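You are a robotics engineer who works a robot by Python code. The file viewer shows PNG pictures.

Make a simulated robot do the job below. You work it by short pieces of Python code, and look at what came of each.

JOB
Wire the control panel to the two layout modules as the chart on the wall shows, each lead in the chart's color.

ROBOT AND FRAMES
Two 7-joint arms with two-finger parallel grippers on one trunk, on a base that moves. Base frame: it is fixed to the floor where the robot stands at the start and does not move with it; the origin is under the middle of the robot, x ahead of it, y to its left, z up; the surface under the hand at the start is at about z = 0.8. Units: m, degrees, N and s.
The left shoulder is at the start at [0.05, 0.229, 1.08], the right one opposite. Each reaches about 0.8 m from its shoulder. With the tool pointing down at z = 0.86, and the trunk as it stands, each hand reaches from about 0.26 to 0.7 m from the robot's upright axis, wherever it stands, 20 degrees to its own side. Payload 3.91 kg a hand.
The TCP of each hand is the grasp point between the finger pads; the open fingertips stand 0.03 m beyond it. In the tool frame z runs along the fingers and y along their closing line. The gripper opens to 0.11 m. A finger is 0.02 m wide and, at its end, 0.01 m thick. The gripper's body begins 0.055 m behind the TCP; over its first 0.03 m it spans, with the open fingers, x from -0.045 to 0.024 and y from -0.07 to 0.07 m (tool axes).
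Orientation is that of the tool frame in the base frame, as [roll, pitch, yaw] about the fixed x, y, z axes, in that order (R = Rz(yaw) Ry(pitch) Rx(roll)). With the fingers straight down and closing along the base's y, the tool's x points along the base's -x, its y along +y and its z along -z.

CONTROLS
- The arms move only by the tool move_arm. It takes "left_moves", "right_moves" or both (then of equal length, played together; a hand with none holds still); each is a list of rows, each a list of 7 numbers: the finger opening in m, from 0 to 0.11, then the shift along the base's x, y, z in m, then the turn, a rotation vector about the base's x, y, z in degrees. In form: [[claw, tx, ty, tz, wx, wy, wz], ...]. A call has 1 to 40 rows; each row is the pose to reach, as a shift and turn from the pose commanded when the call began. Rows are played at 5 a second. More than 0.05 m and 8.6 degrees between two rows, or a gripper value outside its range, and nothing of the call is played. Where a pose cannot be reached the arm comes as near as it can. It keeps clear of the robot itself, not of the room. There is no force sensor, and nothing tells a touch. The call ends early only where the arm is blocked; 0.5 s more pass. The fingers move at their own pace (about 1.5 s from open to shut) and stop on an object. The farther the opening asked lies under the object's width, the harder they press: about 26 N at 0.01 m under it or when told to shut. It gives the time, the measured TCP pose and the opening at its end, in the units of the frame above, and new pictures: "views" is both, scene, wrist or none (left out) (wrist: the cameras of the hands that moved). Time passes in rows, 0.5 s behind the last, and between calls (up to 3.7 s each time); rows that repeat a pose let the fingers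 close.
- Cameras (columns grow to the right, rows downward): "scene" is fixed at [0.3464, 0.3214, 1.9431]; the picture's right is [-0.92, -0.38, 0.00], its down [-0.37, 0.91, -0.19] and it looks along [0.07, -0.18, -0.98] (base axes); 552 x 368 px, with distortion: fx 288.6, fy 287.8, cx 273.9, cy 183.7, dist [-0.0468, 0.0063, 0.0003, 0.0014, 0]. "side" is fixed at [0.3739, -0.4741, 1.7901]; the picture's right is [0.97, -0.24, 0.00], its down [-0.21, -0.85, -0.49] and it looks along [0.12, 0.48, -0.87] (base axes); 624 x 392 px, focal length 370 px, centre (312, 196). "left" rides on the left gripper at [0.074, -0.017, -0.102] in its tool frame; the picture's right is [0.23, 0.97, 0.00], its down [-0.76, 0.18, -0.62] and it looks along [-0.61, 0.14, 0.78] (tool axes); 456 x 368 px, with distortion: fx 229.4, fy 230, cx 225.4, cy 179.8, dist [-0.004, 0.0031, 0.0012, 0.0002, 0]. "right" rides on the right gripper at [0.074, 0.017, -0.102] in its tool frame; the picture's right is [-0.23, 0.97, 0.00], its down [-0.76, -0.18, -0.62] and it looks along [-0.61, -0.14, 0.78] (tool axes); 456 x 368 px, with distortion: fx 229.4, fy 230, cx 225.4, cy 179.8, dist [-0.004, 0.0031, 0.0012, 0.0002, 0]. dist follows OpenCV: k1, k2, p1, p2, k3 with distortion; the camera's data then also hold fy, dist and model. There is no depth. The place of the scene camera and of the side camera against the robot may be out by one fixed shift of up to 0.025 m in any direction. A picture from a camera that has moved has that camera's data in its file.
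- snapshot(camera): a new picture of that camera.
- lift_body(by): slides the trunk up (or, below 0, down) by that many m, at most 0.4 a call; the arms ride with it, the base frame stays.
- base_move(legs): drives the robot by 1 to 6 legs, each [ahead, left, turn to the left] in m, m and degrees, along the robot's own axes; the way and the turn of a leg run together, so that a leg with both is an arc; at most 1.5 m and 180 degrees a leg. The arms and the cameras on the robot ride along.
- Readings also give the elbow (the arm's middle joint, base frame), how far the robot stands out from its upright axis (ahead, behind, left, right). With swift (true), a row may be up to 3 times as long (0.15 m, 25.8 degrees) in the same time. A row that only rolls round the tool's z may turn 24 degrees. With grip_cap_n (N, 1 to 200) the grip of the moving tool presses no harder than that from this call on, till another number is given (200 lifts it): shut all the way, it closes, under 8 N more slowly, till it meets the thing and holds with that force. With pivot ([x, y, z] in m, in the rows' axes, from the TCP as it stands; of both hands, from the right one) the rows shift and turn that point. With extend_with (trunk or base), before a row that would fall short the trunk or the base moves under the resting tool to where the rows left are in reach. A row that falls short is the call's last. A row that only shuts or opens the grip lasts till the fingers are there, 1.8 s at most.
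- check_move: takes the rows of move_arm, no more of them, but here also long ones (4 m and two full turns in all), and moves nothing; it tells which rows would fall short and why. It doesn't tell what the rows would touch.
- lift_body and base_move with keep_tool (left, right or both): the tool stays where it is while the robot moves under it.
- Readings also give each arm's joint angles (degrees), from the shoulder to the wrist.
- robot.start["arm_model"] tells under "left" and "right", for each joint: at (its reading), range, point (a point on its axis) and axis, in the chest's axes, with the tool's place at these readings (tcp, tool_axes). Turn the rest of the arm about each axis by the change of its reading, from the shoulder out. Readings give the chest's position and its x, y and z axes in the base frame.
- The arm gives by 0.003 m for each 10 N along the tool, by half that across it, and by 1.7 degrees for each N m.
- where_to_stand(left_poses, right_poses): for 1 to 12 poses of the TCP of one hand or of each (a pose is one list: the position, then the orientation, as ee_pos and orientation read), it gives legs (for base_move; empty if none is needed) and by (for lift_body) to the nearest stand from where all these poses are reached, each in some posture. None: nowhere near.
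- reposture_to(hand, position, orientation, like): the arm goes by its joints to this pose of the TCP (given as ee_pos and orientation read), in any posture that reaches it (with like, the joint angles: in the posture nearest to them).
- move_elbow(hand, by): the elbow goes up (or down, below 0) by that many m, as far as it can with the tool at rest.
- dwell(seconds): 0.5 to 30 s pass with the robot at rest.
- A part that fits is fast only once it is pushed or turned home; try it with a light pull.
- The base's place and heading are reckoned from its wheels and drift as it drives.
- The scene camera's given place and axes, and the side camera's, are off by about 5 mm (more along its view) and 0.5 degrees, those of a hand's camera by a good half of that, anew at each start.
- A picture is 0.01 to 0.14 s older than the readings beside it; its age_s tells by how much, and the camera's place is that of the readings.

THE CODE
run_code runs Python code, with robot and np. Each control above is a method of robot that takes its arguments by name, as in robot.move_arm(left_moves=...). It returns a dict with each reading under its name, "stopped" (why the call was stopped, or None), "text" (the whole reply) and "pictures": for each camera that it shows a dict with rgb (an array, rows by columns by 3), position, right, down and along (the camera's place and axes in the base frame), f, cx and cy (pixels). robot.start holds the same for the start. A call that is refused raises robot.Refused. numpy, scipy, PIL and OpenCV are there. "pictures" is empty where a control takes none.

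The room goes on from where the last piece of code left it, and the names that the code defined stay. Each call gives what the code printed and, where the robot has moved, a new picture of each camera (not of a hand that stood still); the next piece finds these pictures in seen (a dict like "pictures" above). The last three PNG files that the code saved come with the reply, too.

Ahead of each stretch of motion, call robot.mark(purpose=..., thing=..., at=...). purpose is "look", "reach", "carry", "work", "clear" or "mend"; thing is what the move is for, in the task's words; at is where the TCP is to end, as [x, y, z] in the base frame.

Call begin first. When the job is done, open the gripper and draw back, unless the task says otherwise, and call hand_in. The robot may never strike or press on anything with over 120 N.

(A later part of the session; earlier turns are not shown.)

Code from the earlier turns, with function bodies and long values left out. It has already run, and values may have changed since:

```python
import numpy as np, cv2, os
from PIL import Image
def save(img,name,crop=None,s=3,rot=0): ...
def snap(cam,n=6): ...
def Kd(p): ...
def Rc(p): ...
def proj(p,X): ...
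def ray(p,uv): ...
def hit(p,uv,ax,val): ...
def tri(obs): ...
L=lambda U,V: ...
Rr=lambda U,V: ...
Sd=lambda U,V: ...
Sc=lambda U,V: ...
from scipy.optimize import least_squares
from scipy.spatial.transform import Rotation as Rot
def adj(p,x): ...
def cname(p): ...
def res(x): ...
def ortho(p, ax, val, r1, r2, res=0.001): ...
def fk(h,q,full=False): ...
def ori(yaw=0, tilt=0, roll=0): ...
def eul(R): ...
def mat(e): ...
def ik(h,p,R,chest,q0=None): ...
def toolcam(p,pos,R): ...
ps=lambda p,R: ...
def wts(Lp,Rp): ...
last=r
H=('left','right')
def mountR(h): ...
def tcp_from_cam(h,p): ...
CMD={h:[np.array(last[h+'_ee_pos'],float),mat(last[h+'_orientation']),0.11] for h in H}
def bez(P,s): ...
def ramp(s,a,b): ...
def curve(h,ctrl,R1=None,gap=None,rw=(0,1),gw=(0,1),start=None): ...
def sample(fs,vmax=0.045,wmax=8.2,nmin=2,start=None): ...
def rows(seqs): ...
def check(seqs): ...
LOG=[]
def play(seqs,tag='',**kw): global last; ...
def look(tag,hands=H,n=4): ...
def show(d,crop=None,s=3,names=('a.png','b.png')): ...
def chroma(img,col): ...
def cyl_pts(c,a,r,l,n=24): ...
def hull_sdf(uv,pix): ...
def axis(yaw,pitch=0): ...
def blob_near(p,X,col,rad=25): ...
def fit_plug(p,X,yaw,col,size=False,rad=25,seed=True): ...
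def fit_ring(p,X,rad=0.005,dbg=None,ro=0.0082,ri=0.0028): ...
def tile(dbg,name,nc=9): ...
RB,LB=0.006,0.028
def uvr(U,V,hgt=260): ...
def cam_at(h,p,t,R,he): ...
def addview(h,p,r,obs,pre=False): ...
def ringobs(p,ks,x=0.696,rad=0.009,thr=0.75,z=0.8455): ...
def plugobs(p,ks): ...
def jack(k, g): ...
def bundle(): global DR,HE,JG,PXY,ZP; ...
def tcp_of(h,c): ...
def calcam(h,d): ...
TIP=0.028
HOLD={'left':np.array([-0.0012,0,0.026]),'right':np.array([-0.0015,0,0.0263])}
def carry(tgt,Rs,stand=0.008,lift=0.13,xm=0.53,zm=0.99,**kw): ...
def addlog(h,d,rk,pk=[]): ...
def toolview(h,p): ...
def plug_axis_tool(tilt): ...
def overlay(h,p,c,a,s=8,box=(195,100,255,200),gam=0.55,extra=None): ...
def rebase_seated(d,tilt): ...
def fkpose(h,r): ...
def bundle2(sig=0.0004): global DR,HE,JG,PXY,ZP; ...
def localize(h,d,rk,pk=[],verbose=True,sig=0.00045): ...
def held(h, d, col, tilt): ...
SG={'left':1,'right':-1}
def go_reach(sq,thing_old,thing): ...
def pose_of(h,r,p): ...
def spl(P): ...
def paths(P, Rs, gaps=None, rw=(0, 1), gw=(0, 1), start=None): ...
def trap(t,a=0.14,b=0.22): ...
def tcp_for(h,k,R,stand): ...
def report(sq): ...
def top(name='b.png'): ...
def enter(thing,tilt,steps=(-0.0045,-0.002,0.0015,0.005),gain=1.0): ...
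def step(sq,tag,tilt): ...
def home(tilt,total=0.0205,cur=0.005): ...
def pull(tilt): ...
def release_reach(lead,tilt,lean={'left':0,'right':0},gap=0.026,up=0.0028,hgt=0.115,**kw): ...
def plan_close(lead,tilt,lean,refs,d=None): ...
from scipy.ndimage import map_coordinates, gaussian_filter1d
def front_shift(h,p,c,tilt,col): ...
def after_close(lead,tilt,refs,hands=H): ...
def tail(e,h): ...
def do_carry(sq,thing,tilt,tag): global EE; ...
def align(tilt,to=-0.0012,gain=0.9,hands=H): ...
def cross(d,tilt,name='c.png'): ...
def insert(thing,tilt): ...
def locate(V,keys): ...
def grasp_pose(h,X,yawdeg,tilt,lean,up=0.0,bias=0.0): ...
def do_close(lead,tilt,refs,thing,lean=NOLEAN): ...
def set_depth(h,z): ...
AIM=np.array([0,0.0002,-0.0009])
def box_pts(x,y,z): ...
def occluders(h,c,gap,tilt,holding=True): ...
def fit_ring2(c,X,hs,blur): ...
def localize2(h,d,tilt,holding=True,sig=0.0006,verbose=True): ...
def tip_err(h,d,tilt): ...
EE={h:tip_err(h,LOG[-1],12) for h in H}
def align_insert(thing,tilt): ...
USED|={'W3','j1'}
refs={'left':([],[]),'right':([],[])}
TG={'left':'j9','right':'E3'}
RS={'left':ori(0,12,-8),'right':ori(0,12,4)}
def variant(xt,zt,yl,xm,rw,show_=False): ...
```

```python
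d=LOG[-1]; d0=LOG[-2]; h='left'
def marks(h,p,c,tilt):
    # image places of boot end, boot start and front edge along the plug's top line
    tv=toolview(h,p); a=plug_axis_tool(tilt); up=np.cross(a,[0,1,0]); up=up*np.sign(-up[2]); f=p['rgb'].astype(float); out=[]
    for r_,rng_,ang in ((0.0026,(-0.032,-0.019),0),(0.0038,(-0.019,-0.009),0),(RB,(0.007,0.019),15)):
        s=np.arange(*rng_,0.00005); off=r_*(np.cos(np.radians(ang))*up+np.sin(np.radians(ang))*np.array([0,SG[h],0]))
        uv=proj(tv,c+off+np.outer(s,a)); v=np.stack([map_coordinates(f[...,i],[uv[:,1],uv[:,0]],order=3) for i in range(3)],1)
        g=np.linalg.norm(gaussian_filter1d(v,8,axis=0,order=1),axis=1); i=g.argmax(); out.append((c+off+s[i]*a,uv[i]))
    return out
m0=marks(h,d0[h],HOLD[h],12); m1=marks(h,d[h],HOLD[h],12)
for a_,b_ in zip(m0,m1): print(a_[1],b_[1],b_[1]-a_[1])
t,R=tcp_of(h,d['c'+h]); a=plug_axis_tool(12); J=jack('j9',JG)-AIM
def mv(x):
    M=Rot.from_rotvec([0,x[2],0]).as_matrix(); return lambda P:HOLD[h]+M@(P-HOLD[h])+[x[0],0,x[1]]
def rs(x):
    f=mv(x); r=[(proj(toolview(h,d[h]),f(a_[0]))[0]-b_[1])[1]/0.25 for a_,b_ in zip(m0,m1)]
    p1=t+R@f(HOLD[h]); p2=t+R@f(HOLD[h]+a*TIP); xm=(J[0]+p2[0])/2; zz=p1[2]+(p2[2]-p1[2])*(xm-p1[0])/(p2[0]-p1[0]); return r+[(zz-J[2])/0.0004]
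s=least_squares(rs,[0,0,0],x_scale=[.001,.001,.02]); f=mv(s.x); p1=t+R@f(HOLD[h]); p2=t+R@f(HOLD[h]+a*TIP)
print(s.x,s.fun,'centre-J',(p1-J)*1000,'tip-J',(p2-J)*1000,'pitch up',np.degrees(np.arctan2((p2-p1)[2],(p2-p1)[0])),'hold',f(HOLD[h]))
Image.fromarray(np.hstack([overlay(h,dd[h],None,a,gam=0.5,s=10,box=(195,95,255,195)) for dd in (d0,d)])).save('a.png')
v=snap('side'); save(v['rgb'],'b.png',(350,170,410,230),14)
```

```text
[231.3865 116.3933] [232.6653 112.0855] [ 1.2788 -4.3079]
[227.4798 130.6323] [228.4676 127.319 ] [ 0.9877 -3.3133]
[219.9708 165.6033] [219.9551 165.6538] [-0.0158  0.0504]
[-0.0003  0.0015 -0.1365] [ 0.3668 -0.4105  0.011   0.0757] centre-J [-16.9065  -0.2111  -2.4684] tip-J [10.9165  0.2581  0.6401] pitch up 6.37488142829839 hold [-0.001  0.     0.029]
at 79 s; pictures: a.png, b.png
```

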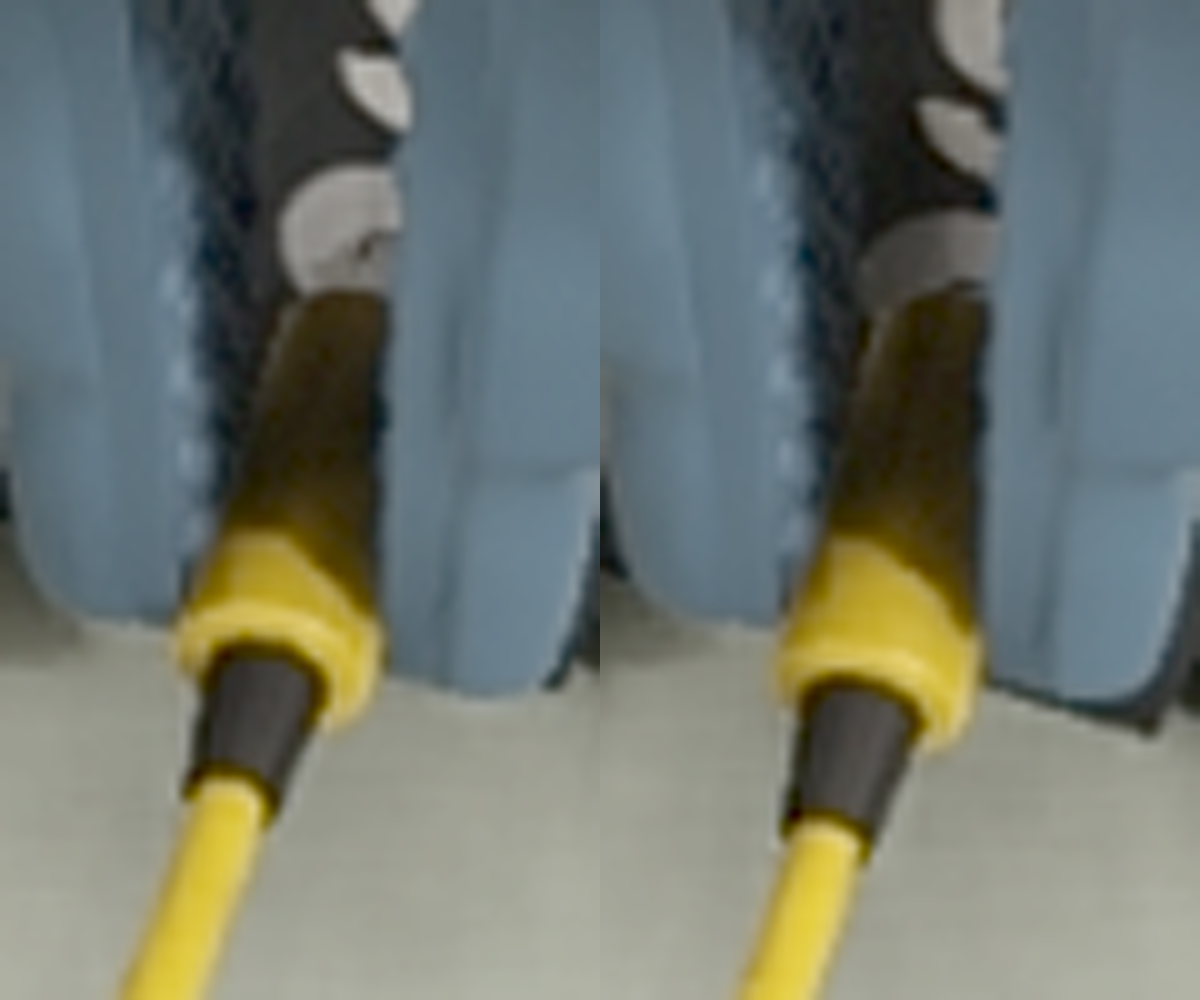

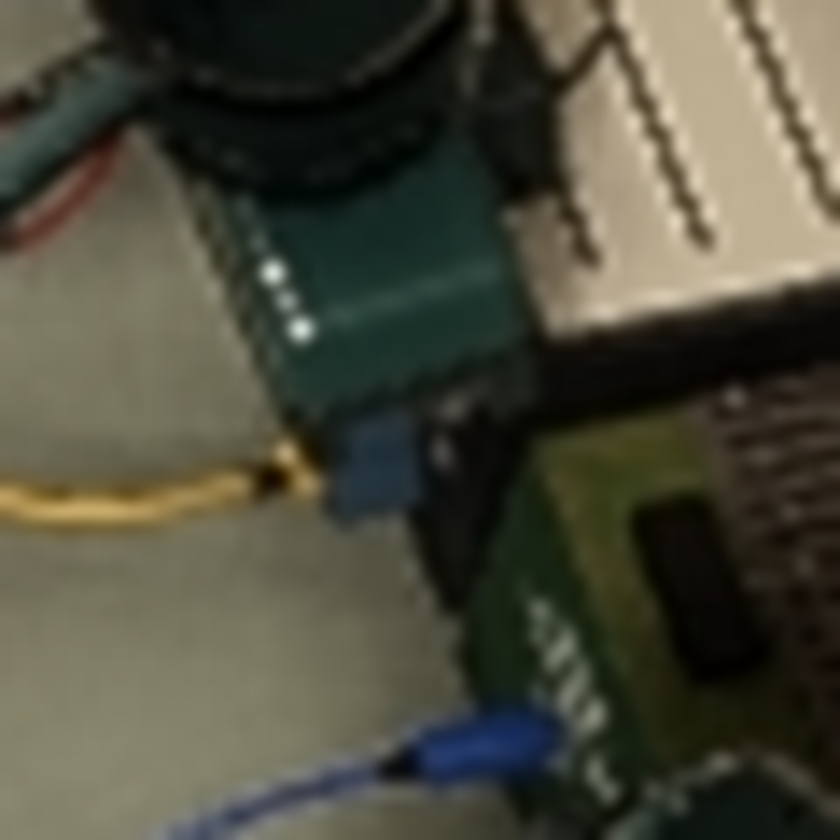

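```python
HOLD['left']=np.array([-0.001,0,0.029]); TL={'left':4.2,'right':12}
def tip_err(h,d,tilt):
    if isinstance(tilt,dict): tilt=tilt[h]
    t,R=localize2(h,d,tilt,verbose=False); e=jack(TG[h],JG)-AIM-(t+R@(HOLD[h]+plug_axis_tool(tilt)*TIP))
    print(h,TG[h],'aim - tip mm',np.round(e*1000,2),'actual-cmd',np.round((t-CMD[h][0])*1000,2),'ori',np.round(Rot.from_matrix(R@RS[h].T).as_rotvec(degrees=True),2)); return e,t,R
def step(sq,tag,tilt):
    d0=LOG[-1]; play(sq); d=look(tag); print('chest tilt',last['chest axes'][0][2]); tl_=lambda h:tilt[h] if isinstance(tilt,dict) else tilt
    for h in sq: EE[h]=tip_err(h,d,tilt)
    Image.fromarray(np.hstack([overlay(h,dd[h],HOLD[h],plug_axis_tool(tl_(h)),gam=0.42,s=6) for h in sq for dd in (d0,d)])).save('a.png'); return d
RS['left']=ori(0,4.2,-8); T=tcp_for('left','j9',RS['left'],-0.0108); tl0=EE['left'][1]; tr0=EE['right'][1]
sq={'left':[(tl0+[0.001,0,0.0005],CMD['left'][1],0.0),((tl0+T)/2,ori(0,8,-8),0.0),(T,RS['left'],0.0)],
    'right':[(tr0+[0.001,0,-0.0006],CMD['right'][1],0.0),(tr0+[-0.001,0,-0.0003],CMD['right'][1],0.0),(tr0+[-0.002,0,-0.0003],CMD['right'][1],0.0)]}
print(tl0,T)
robot.mark(purpose='mend',thing='yellow lead',at=[float(v) for v in T])
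d=step(sq,'level',TL)
m2=marks('left',d['left'],HOLD['left'],4.2); print([np.round(b[1]-a[1],2) for a,b in zip(m1,m2)])
```

```text
[ 0.6746 -0.0328  0.8682] [ 0.6775 -0.0326  0.8712]
t 80.0 rows 3 stopped None chest [0.1512, 0.0886, 1.0789]
left pos [0.6767, -0.0321, 0.8711] err mm [-0.8  0.5 -0.1] deg [-0.27 -0.24  0.29] gap 0.0104 q [  98.  -10. -110.   54.  -70.   68. -119.]
right pos [0.6779, -0.2314, 0.8691] err mm [ 1.2  1.  -0.7] deg [-0.18  0.17  0.01] gap 0.0107 q [ 108.   55. -120.   92.  -84.   63. -145.]
left cam-tcp minus cmd mm [ 1.1 -0.3  2.1] [-0.27 -0.25  0.28]
right cam-tcp minus cmd mm [ 2.3  1.6 -0.4] [-0.14  0.05 -0.21]
chest tilt 0.0
left j9 aim - tip mm [-11.11  -0.38  -0.15] actual-cmd [ 0.16  0.51 -0.03] ori [-0.52 -0.26  0.22]
right E3 aim - tip mm [-13.34   0.04  -0.35] actual-cmd [ 1.62 -0.18  0.  ] ori [-0.16  0.12 -0.12]
[array([-1.18, -0.33]), array([-0.77, -0.49]), array([-1.57,  5.83])]
at 80 s; pictures: scene, left, side, a.png
```

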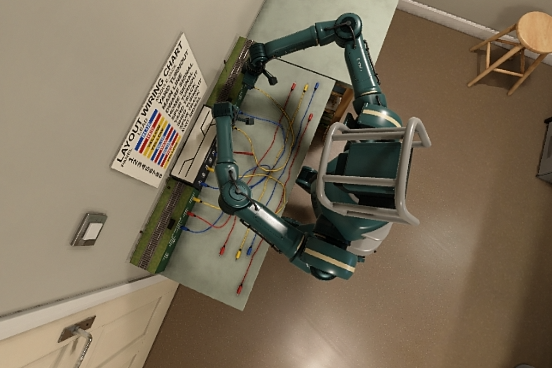

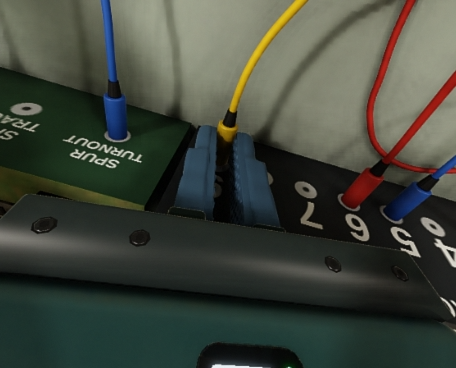

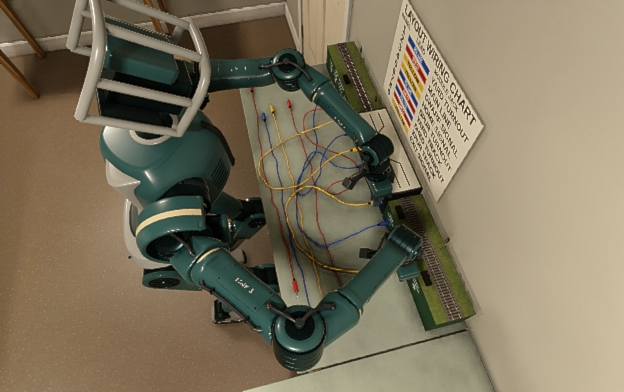

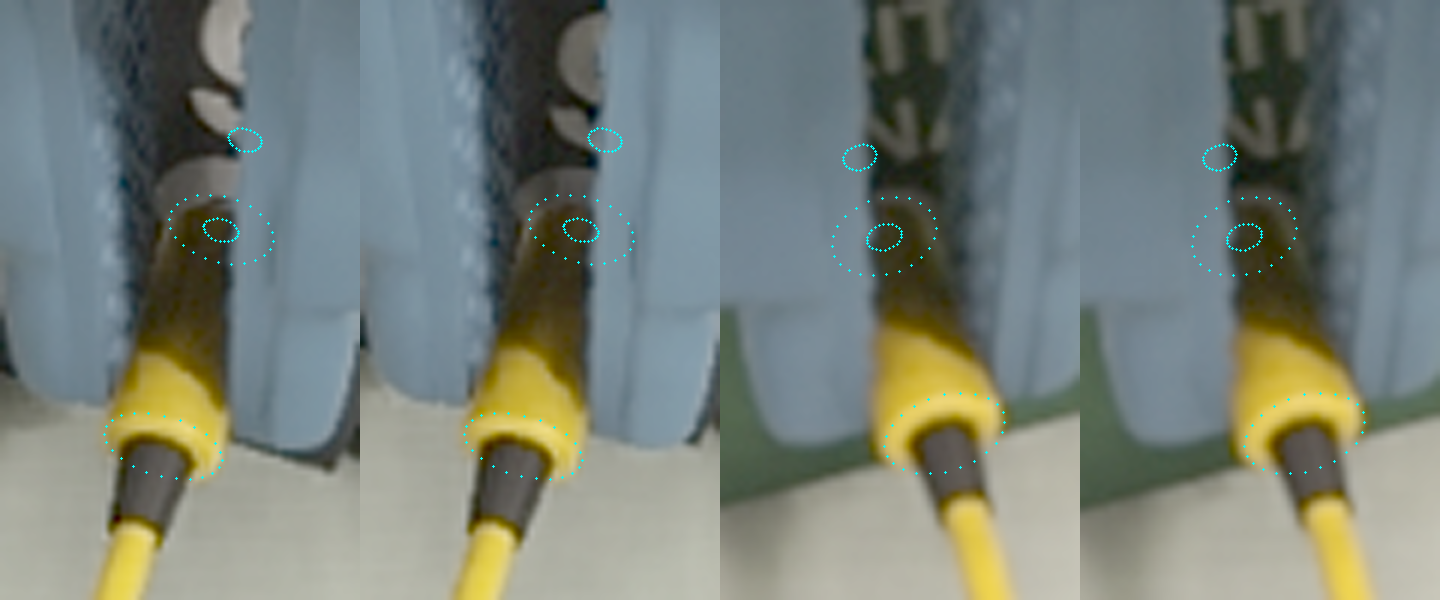

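```python
h='left'; dep=-EE[h][0][0]; R1=ori(0,10,-8); HOLD[h]=np.array([-0.001,0,0.024]); T=tcp_for(h,'j9',R1,-dep)-np.array([0,0.0003,0])
robot.mark(purpose='mend',thing='yellow lead',at=[float(v) for v in T])
p_,R_=CMD[h][0],CMD[h][1]; RS[h]=R1; TL={'left':10,'right':12}
d=step({h:[(p_,R_,0.019),(T,R1,0.019),(T,R1,0.018),(T,R1,0.0)]},'regrip',TL)
def plug_pose_in_hand(h,d,k,tilt):
    # fit the plug in the hand from three marks, with the pin in the hole of jack k
    ref=m0; a12=plug_axis_tool(12); c12=np.array([-0.0007,0,0.0275]); obs=marks(h,d[h],HOLD[h],tilt); t,R=tcp_of(h,d['c'+h]); J=jack(k,JG)-AIM
    def mv(x):
        M=Rot.from_rotvec([0,x[2],0]).as_matrix(); return lambda P:c12+M@(P-c12)+[x[0],0,x[1]]
    def rs(x):
        f=mv(x); r=[(proj(toolview(h,d[h]),f(a_[0]))[0]-b_[1])[1]/0.25 for a_,b_ in zip(ref,obs)]
        p1=t+R@f(c12); p2=t+R@f(c12+a12*TIP); xm=(J[0]+p2[0])/2; zz=p1[2]+(p2[2]-p1[2])*(xm-p1[0])/(p2[0]-p1[0]); return r+[(zz-J[2])/0.0004]
    s=least_squares(rs,[0,0,0],x_scale=[.001,.001,.02]); f=mv(s.x); p1=t+R@f(c12); p2=t+R@f(c12+a12*TIP)
    print('res',s.fun,'tip-J',(p2-J)*1000,'pitch up',np.degrees(np.arctan2((p2-p1)[2],(p2-p1)[0])),'hold',f(c12),'tilt',12+np.degrees(s.x[2])); return f(c12),12+np.degrees(s.x[2])
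o=plug_pose_in_hand('left',d,'j9',10)
```

```text
t 82.0 rows 4 stopped None chest [0.1521, 0.0898, 1.0791]
left pos [0.6748, -0.0332, 0.8631] err mm [-0.9  0.4 -2.8] deg [-0.18  0.3  -0.14] gap 0.0105 q [ 100.   -9. -114.   60.  -73.   62. -113.]
left cam-tcp minus cmd mm [ 0.2 -0.4 -0.3] [-0.25  0.29 -0.18]
right cam-tcp minus cmd mm [ 2.1  1.6 -0.4] [-0.13 -0.06 -0.23]
chest tilt -0.0002
left j9 aim - tip mm [-10.74   0.25   2.25] actual-cmd [-0.24  0.37 -2.11] ori [-0.46  0.29 -0.22]
res [ 0.1438 -0.1712  0.016   0.0269] tip-J [10.5798  0.1016  0.0995] pitch up 0.961512250049292 hold [-0.0011  0.      0.0222] tilt 8.731111285259585
at 82 s; pictures: scene, left, side, a.png
```

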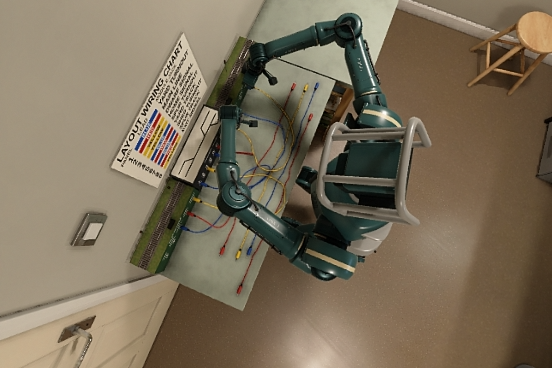

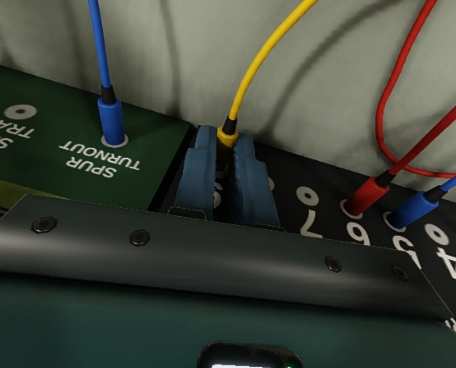

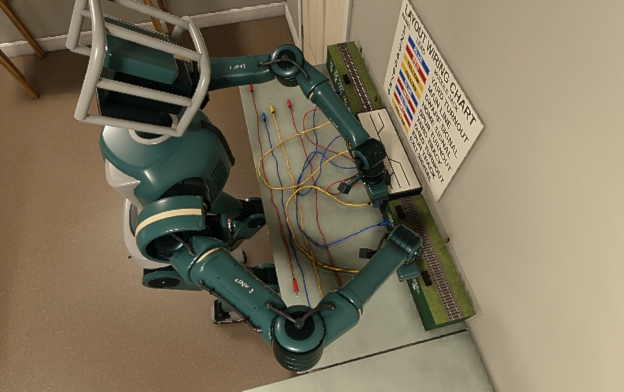

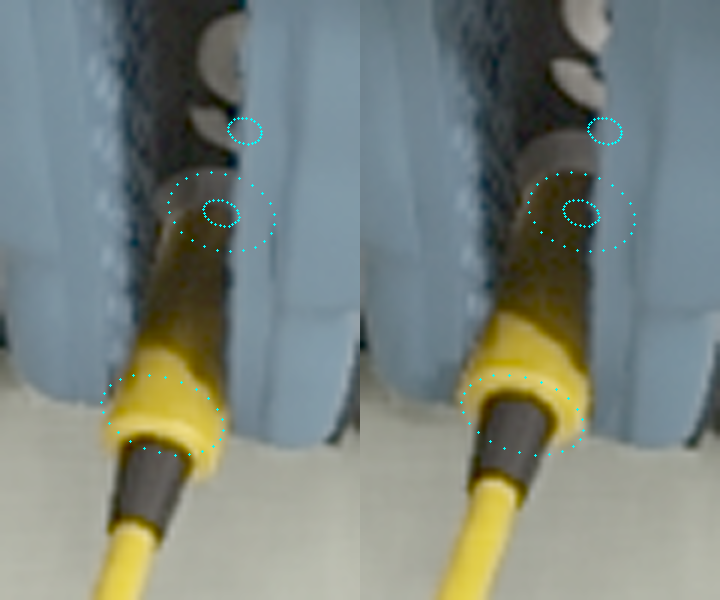

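```python
HOLD['left']=o[0]; TL={'left':o[1],'right':12}; tl0=EE['left'][1]; CMD['left'][0]=tl0
sq={'left':[(tl0+[dx,0,0.0003-0.08*dx],CMD['left'][1],0.0) for dx in (0.004,0.007,0.009)],
    'right':[(CMD['right'][0]+[dx,0,0],CMD['right'][1],0.0) for dx in (0.002,0.003,0.003)]}
robot.mark(purpose='work',thing='yellow lead',at=[float(v) for v in sq['left'][-1][0]])
d=step(sq,'home',TL)
```

```text
t 82.9 rows 3 stopped None chest [0.1501, 0.0883, 1.0802]
left pos [0.6797, -0.0331, 0.8639] err mm [-4.8  0.2  0.5] deg [-0.2   0.9  -0.24] gap 0.0105 q [ 100.  -10. -114.   58.  -73.   63. -115.]
right pos [0.6781, -0.2313, 0.8693] err mm [-1.6  1.1 -0.5] deg [-0.18  0.57 -0.19] gap 0.0107 q [ 108.   55. -120.   92.  -84.   64. -145.]
left cam-tcp minus cmd mm [-3.8 -0.7  2.3] [-0.19  0.99 -0.26]
right cam-tcp minus cmd mm [-0.7  0.9  1.4] [-0.34  0.43 -0.35]
chest tilt 0.0009
left j9 aim - tip mm [-14.68  -0.07  -0.03] actual-cmd [-4.66  0.02  0.71] ori [-0.38  0.93 -0.36]
right E3 aim - tip mm [-13.33   0.06  -0.34] actual-cmd [-1.21 -0.08  0.22] ori [-0.28  0.52 -0.24]
at 83 s; pictures: scene, left, side, a.png
```

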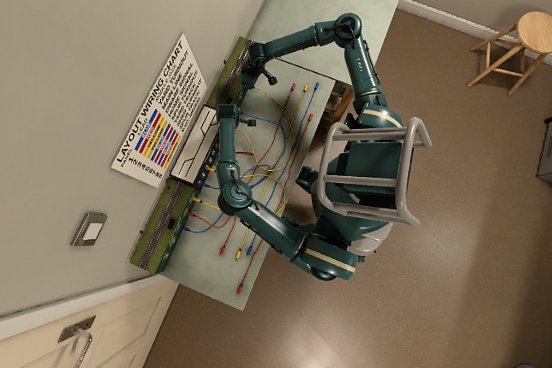

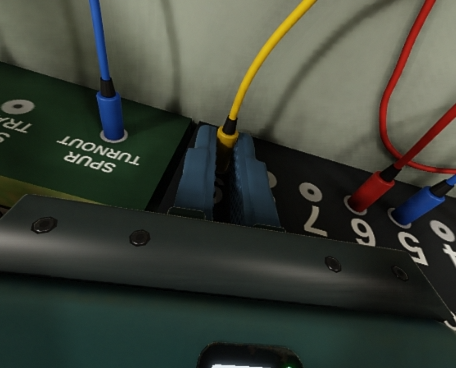

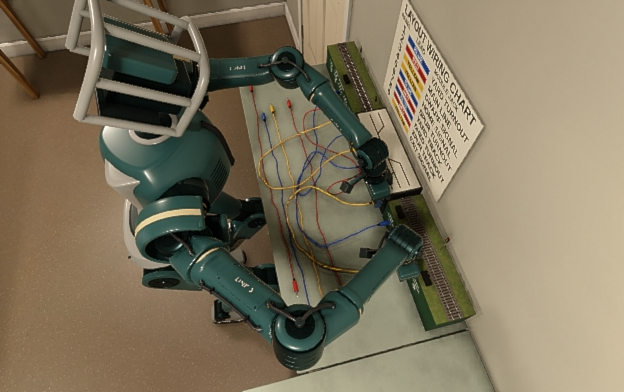

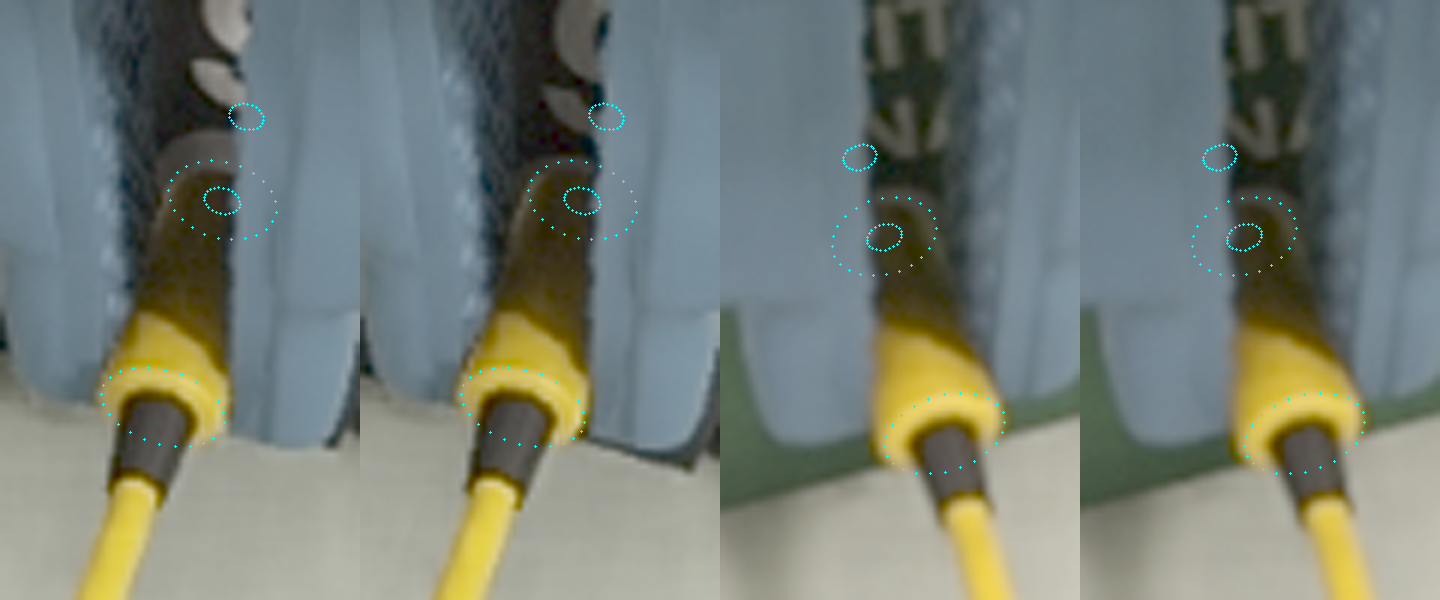

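```python
tl0=EE['left'][1]; tr0=EE['right'][1]
sq={'left':[(tl0+[0.001,0,-0.0004],CMD['left'][1],0.0),(tl0+[-0.002,0,-0.0002],CMD['left'][1],0.0)],
    'right':[(tr0+[0,0,0],CMD['right'][1],0.0)]*2}
d=step(sq,'pull',TL); V=top(); locate(V,[s+k for k in ('r5','y7','b8','r9') for s in 'LR'])
```

```text
t 83.6 rows 2 stopped None chest [0.1521, 0.0885, 1.0795]
left pos [0.6793, -0.033, 0.8636] err mm [ 1.5  0.3 -0.3] deg [-0.38  0.19 -0.17] gap 0.0105 q [ 100.   -9. -114.   60.  -74.   62. -113.]
right pos [0.678, -0.2313, 0.8693] err mm [-0.5  1.2 -0.7] deg [-0.38  0.28 -0.33] gap 0.0107 q [ 108.   55. -120.   92.  -84.   64. -145.]
left cam-tcp minus cmd mm [ 2.1 -0.3  1.3] [-0.5   0.05 -0.25]
right cam-tcp minus cmd mm [0.5 1.  1.2] [-0.38  0.39 -0.38]
chest tilt -0.0005
left j9 aim - tip mm [-14.79  -0.19  -0.14] actual-cmd [ 1.81  0.18 -0.15] ori [-0.57  0.13 -0.34]
right E3 aim - tip mm [-13.32   0.03  -0.38] actual-cmd [-0.08  0.09 -0.05] ori [-0.35  0.36 -0.3 ]
Lr5 [array([-1.3,  0.7]), array([-0.5,  0.3])]
Rr5 [array([-2.9,  1.5]), None]
Ly7 [array([-0.8, -0.1]), array([-0.2,  4.1])]
Ry7 [None, None]
Lb8 [array([-1.2, -0.2]), array([-1.4,  3.2])]
Rb8 [None, None]
Lr9 [array([-1.2, -2.1]), array([-0.8, -3. ])]
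Rr9 [array([-3.2, -1.6]), array([-3.4, -1.3])]
at 84 s; pictures: scene, side, a.png, b.png
```

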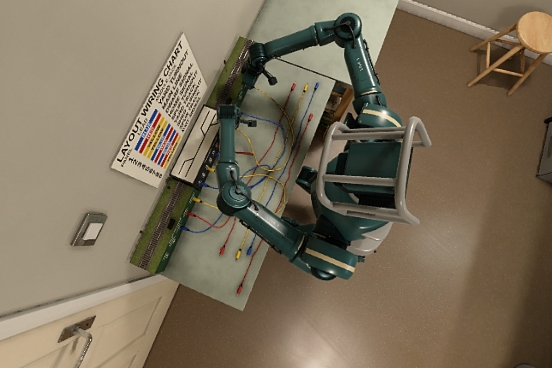

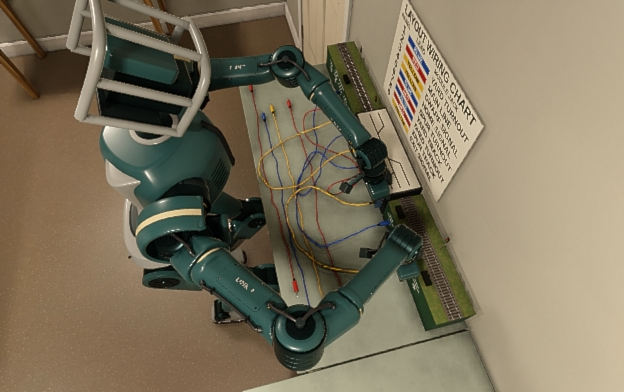

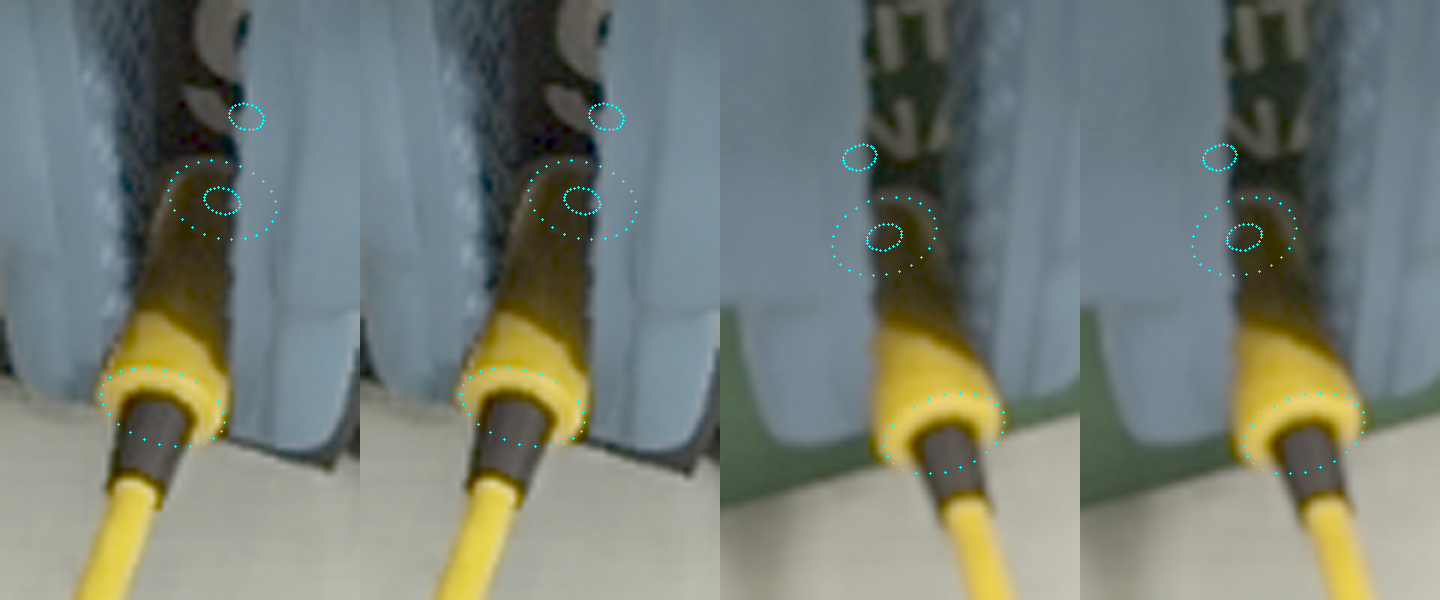

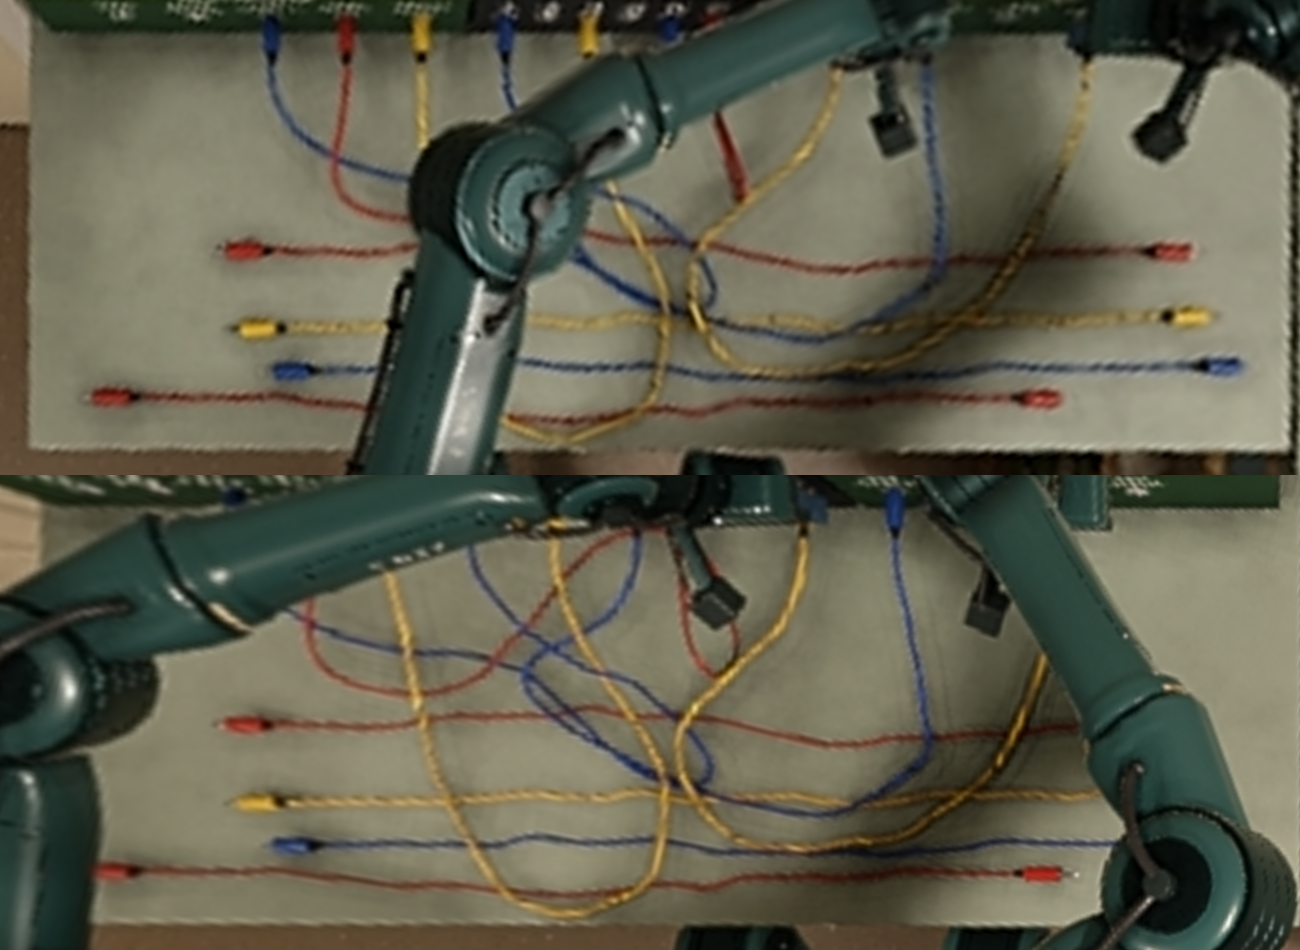

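```python
USED|={'j9','E3'}
def grasp_pose(h,X,yawdeg,tilt,lean,up=0.0,bias=0.0):
    R=ori(yawdeg,tilt,-lean*SG[h]); return X+np.array([bias,0,up])-axis(np.radians(yawdeg))*0.0018-R[:,2]*0.0245,R
sq=release_reach('r5',10,up=0.0045)
print(len(sq['left']))
if 'every row' in check(sq):
    go_reach(sq,'yellow lead','red lead'); d=look('at r5'); show(d,(0,0,456,260),2); V=top('c.png')
```

```text
20
every row is in reach
t 84.3 rows 1 stopped None chest [0.1516, 0.0889, 1.0796]
left pos [0.6765, -0.0333, 0.8649] err mm [-1.3 -0.   1. ] deg [-0.47  0.09 -0.19] gap 0.0197 q [ 100.   -9. -114.   60.  -74.   62. -113.]
right pos [0.6782, -0.2308, 0.8699] err mm [-0.3  1.7 -0.1] deg [-0.19 -0.13 -0.29] gap 0.0197 q [ 108.   55. -119.   92.  -84.   63. -145.]
t 89.0 rows 19 stopped None chest [0.1521, 0.0886, 1.0783]
left pos [0.5216, 0.4188, 0.8387] err mm [0.5 1.9 2.2] deg [-0.  -0.  -0.2] gap 0.0255 q [ 108.   69. -122.  122.  -99.   82.  -37.]
right pos [0.5211, -0.3064, 0.8372] err mm [-0.8  2.   0.7] deg [-0.1 -0.   0.1] gap 0.0255 q [ 114.   77. -127.  117. -100.   81.  -50.]
left cam-tcp minus cmd mm [1.2 0.4 2.7] [ 0.05 -0.04 -0.04]
right cam-tcp minus cmd mm [0.1 0.3 2.6] [-0.21 -0.16 -0.05]
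at 89 s; pictures: scene, right, left, side, a.png, b.png, c.png
```

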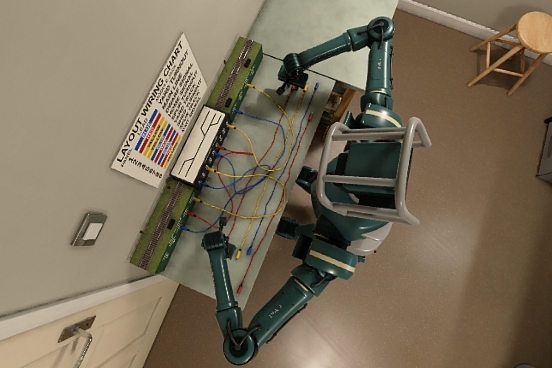

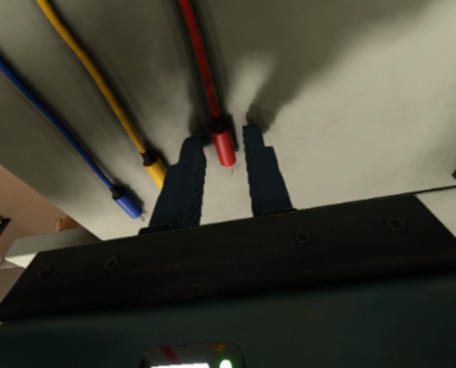

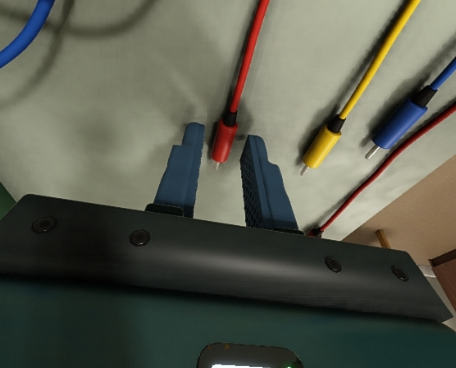

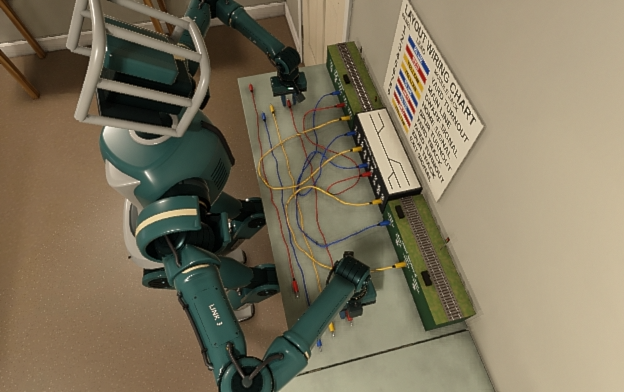

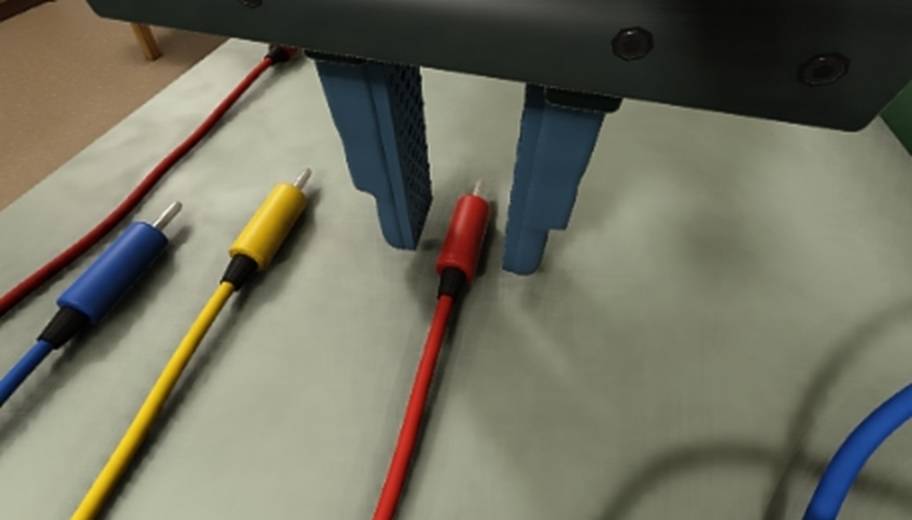

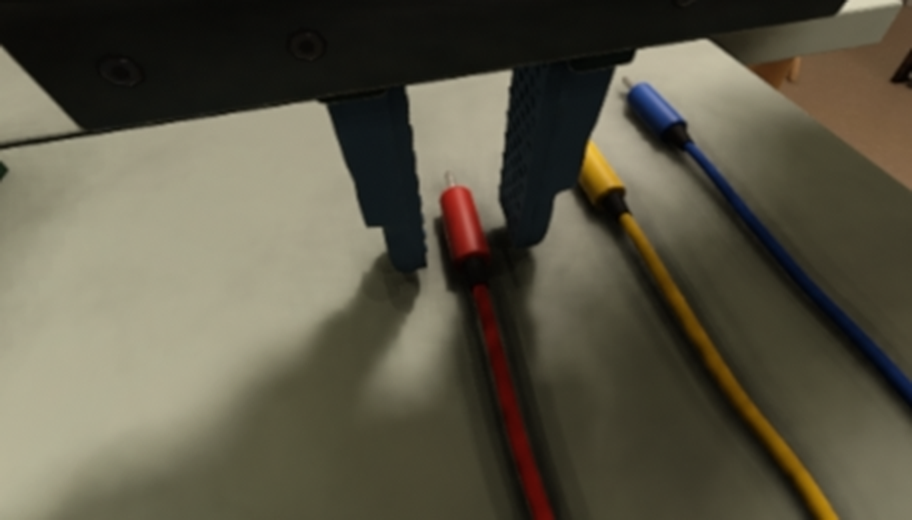

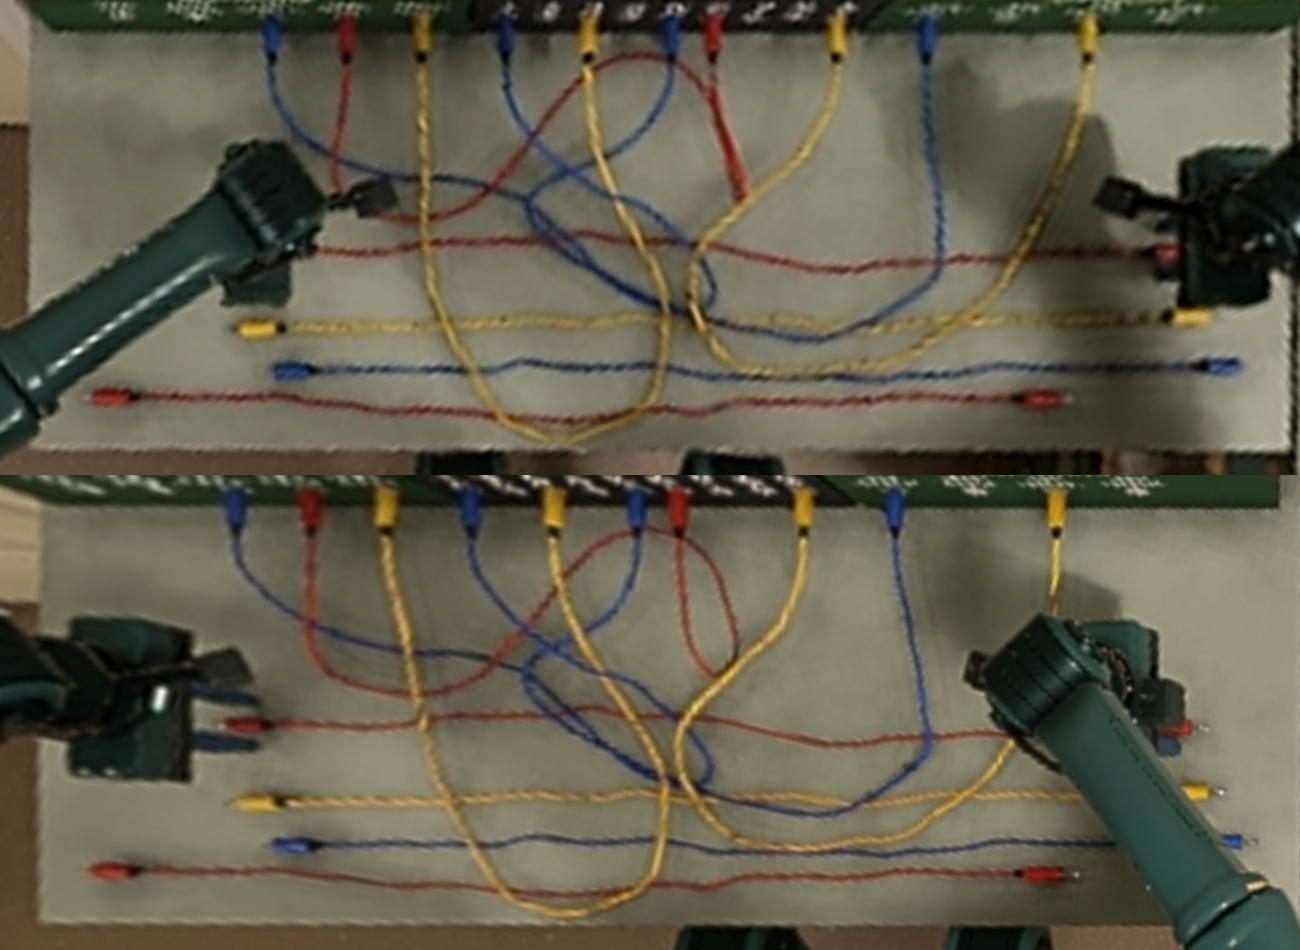

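```python
dg=do_close('r5',10,refs,'red lead')
TG={'left':'j8','right':'E2'}; RS={'left':ori(0,10,-8),'right':ori(0,10,10)}
def carry_plan(xl,xr,zt,yl,chord,mid,low,rw=(0.28,0.72),stand=0.005):
    p0={h:CMD[h][0] for h in H}; e={h:tcp_for(h,TG[h],RS[h],stand) for h in H}; yr=yl-chord; P={}
    for h,xt,yt in (('left',xl,yl),('right',xr,yr)):
        s=SG[h]; q=p0[h]
        P[h]=[q+[-0.002,-0.003*s,0.035],[(xt+q[0])/2,(q[1]-0.008*s+yt)/2,min(0.97,zt-0.14)],[xt,yt,zt-0.09],[xt,yt+mid[h][3],zt],[mid[h][0],mid[h][1],zt-mid[h][2]],low[h],[0.585,0.7*e[h][1]+0.3*low[h][1],0.96]]+tail(e[h],h)
    return sample(paths(P,RS,rw=rw))
mid={'left':(0.52,0.22,0.04,-0.035),'right':(0.50,-0.17,0.04,0.01)}; low={'left':[0.55,0.08,1.05],'right':[0.545,-0.14,1.05]}
for v in [(0.46,0.46,1.21,0.41,0.675),(0.47,0.47,1.21,0.41,0.675),(0.46,0.48,1.2,0.41,0.675),(0.48,0.48,1.21,0.41,0.675),(0.46,0.45,1.2,0.44,0.675),(0.48,0.47,1.2,0.43,0.675)]:
    s_=carry_plan(*v,mid,low); print(v,len(s_['left']),robot.check_move(**rows(s_))['text'][:130])
```

```text
left plug [0.5216 0.4244 0.8079] moved [0.5 1.4 0. ] yaw 90.0 fit 0.252 corr mm [-0.4 -0.3 -6. ] act-cmd [0.9 1.7 1.5]
right plug [ 0.5221 -0.3172  0.8079] moved [ 0.3 -2.7  0. ] yaw -91.3 fit 0.297 corr mm [ 0.3 -4.  -5.4] act-cmd [0.1 1.3 0.9]
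t 89.7 rows 2 stopped None chest [0.152, 0.0887, 1.0784]
left pos [0.521, 0.4194, 0.8329] err mm [-0.5  1.1  0.9] deg [-0.1  0.  -0.2] gap 0.0107 q [ 108.   69. -123.  122.  -99.   81.  -37.]
right pos [0.5232, -0.3091, 0.8316] err mm [ 0.9  2.  -0.4] deg [-0.  -0.   0.1] gap 0.0107 q [ 113.   77. -127.  116. -100.   80.  -50.]
left cam-tcp minus cmd mm [0.2 0.2 1.5] [ 0.01 -0.03 -0.1 ]
right cam-tcp minus cmd mm [ 0.5  0.9 -0.4] [-0.07 -0.11 -0.01]
left hold [-0.0006  0.      0.0252] front [13.1 13.2 13.1]
right hold [0.001  0.     0.0235] front [11.8 11.2 10.8]
(0.46, 0.46, 1.21, 0.41, 0.675) 28 every row is in reach
(0.47, 0.47, 1.21, 0.41, 0.675) 28 every row is in reach
(0.46, 0.48, 1.2, 0.41, 0.675) 27 every row is in reach
(0.48, 0.48, 1.21, 0.41, 0.675) 28 every row is in reach
(0.46, 0.45, 1.2, 0.44, 0.675) 28 every row is in reach
(0.48, 0.47, 1.2, 0.43, 0.675) 28 every row is in reach
at 90 s; pictures: scene, right, left, side, a.png
```

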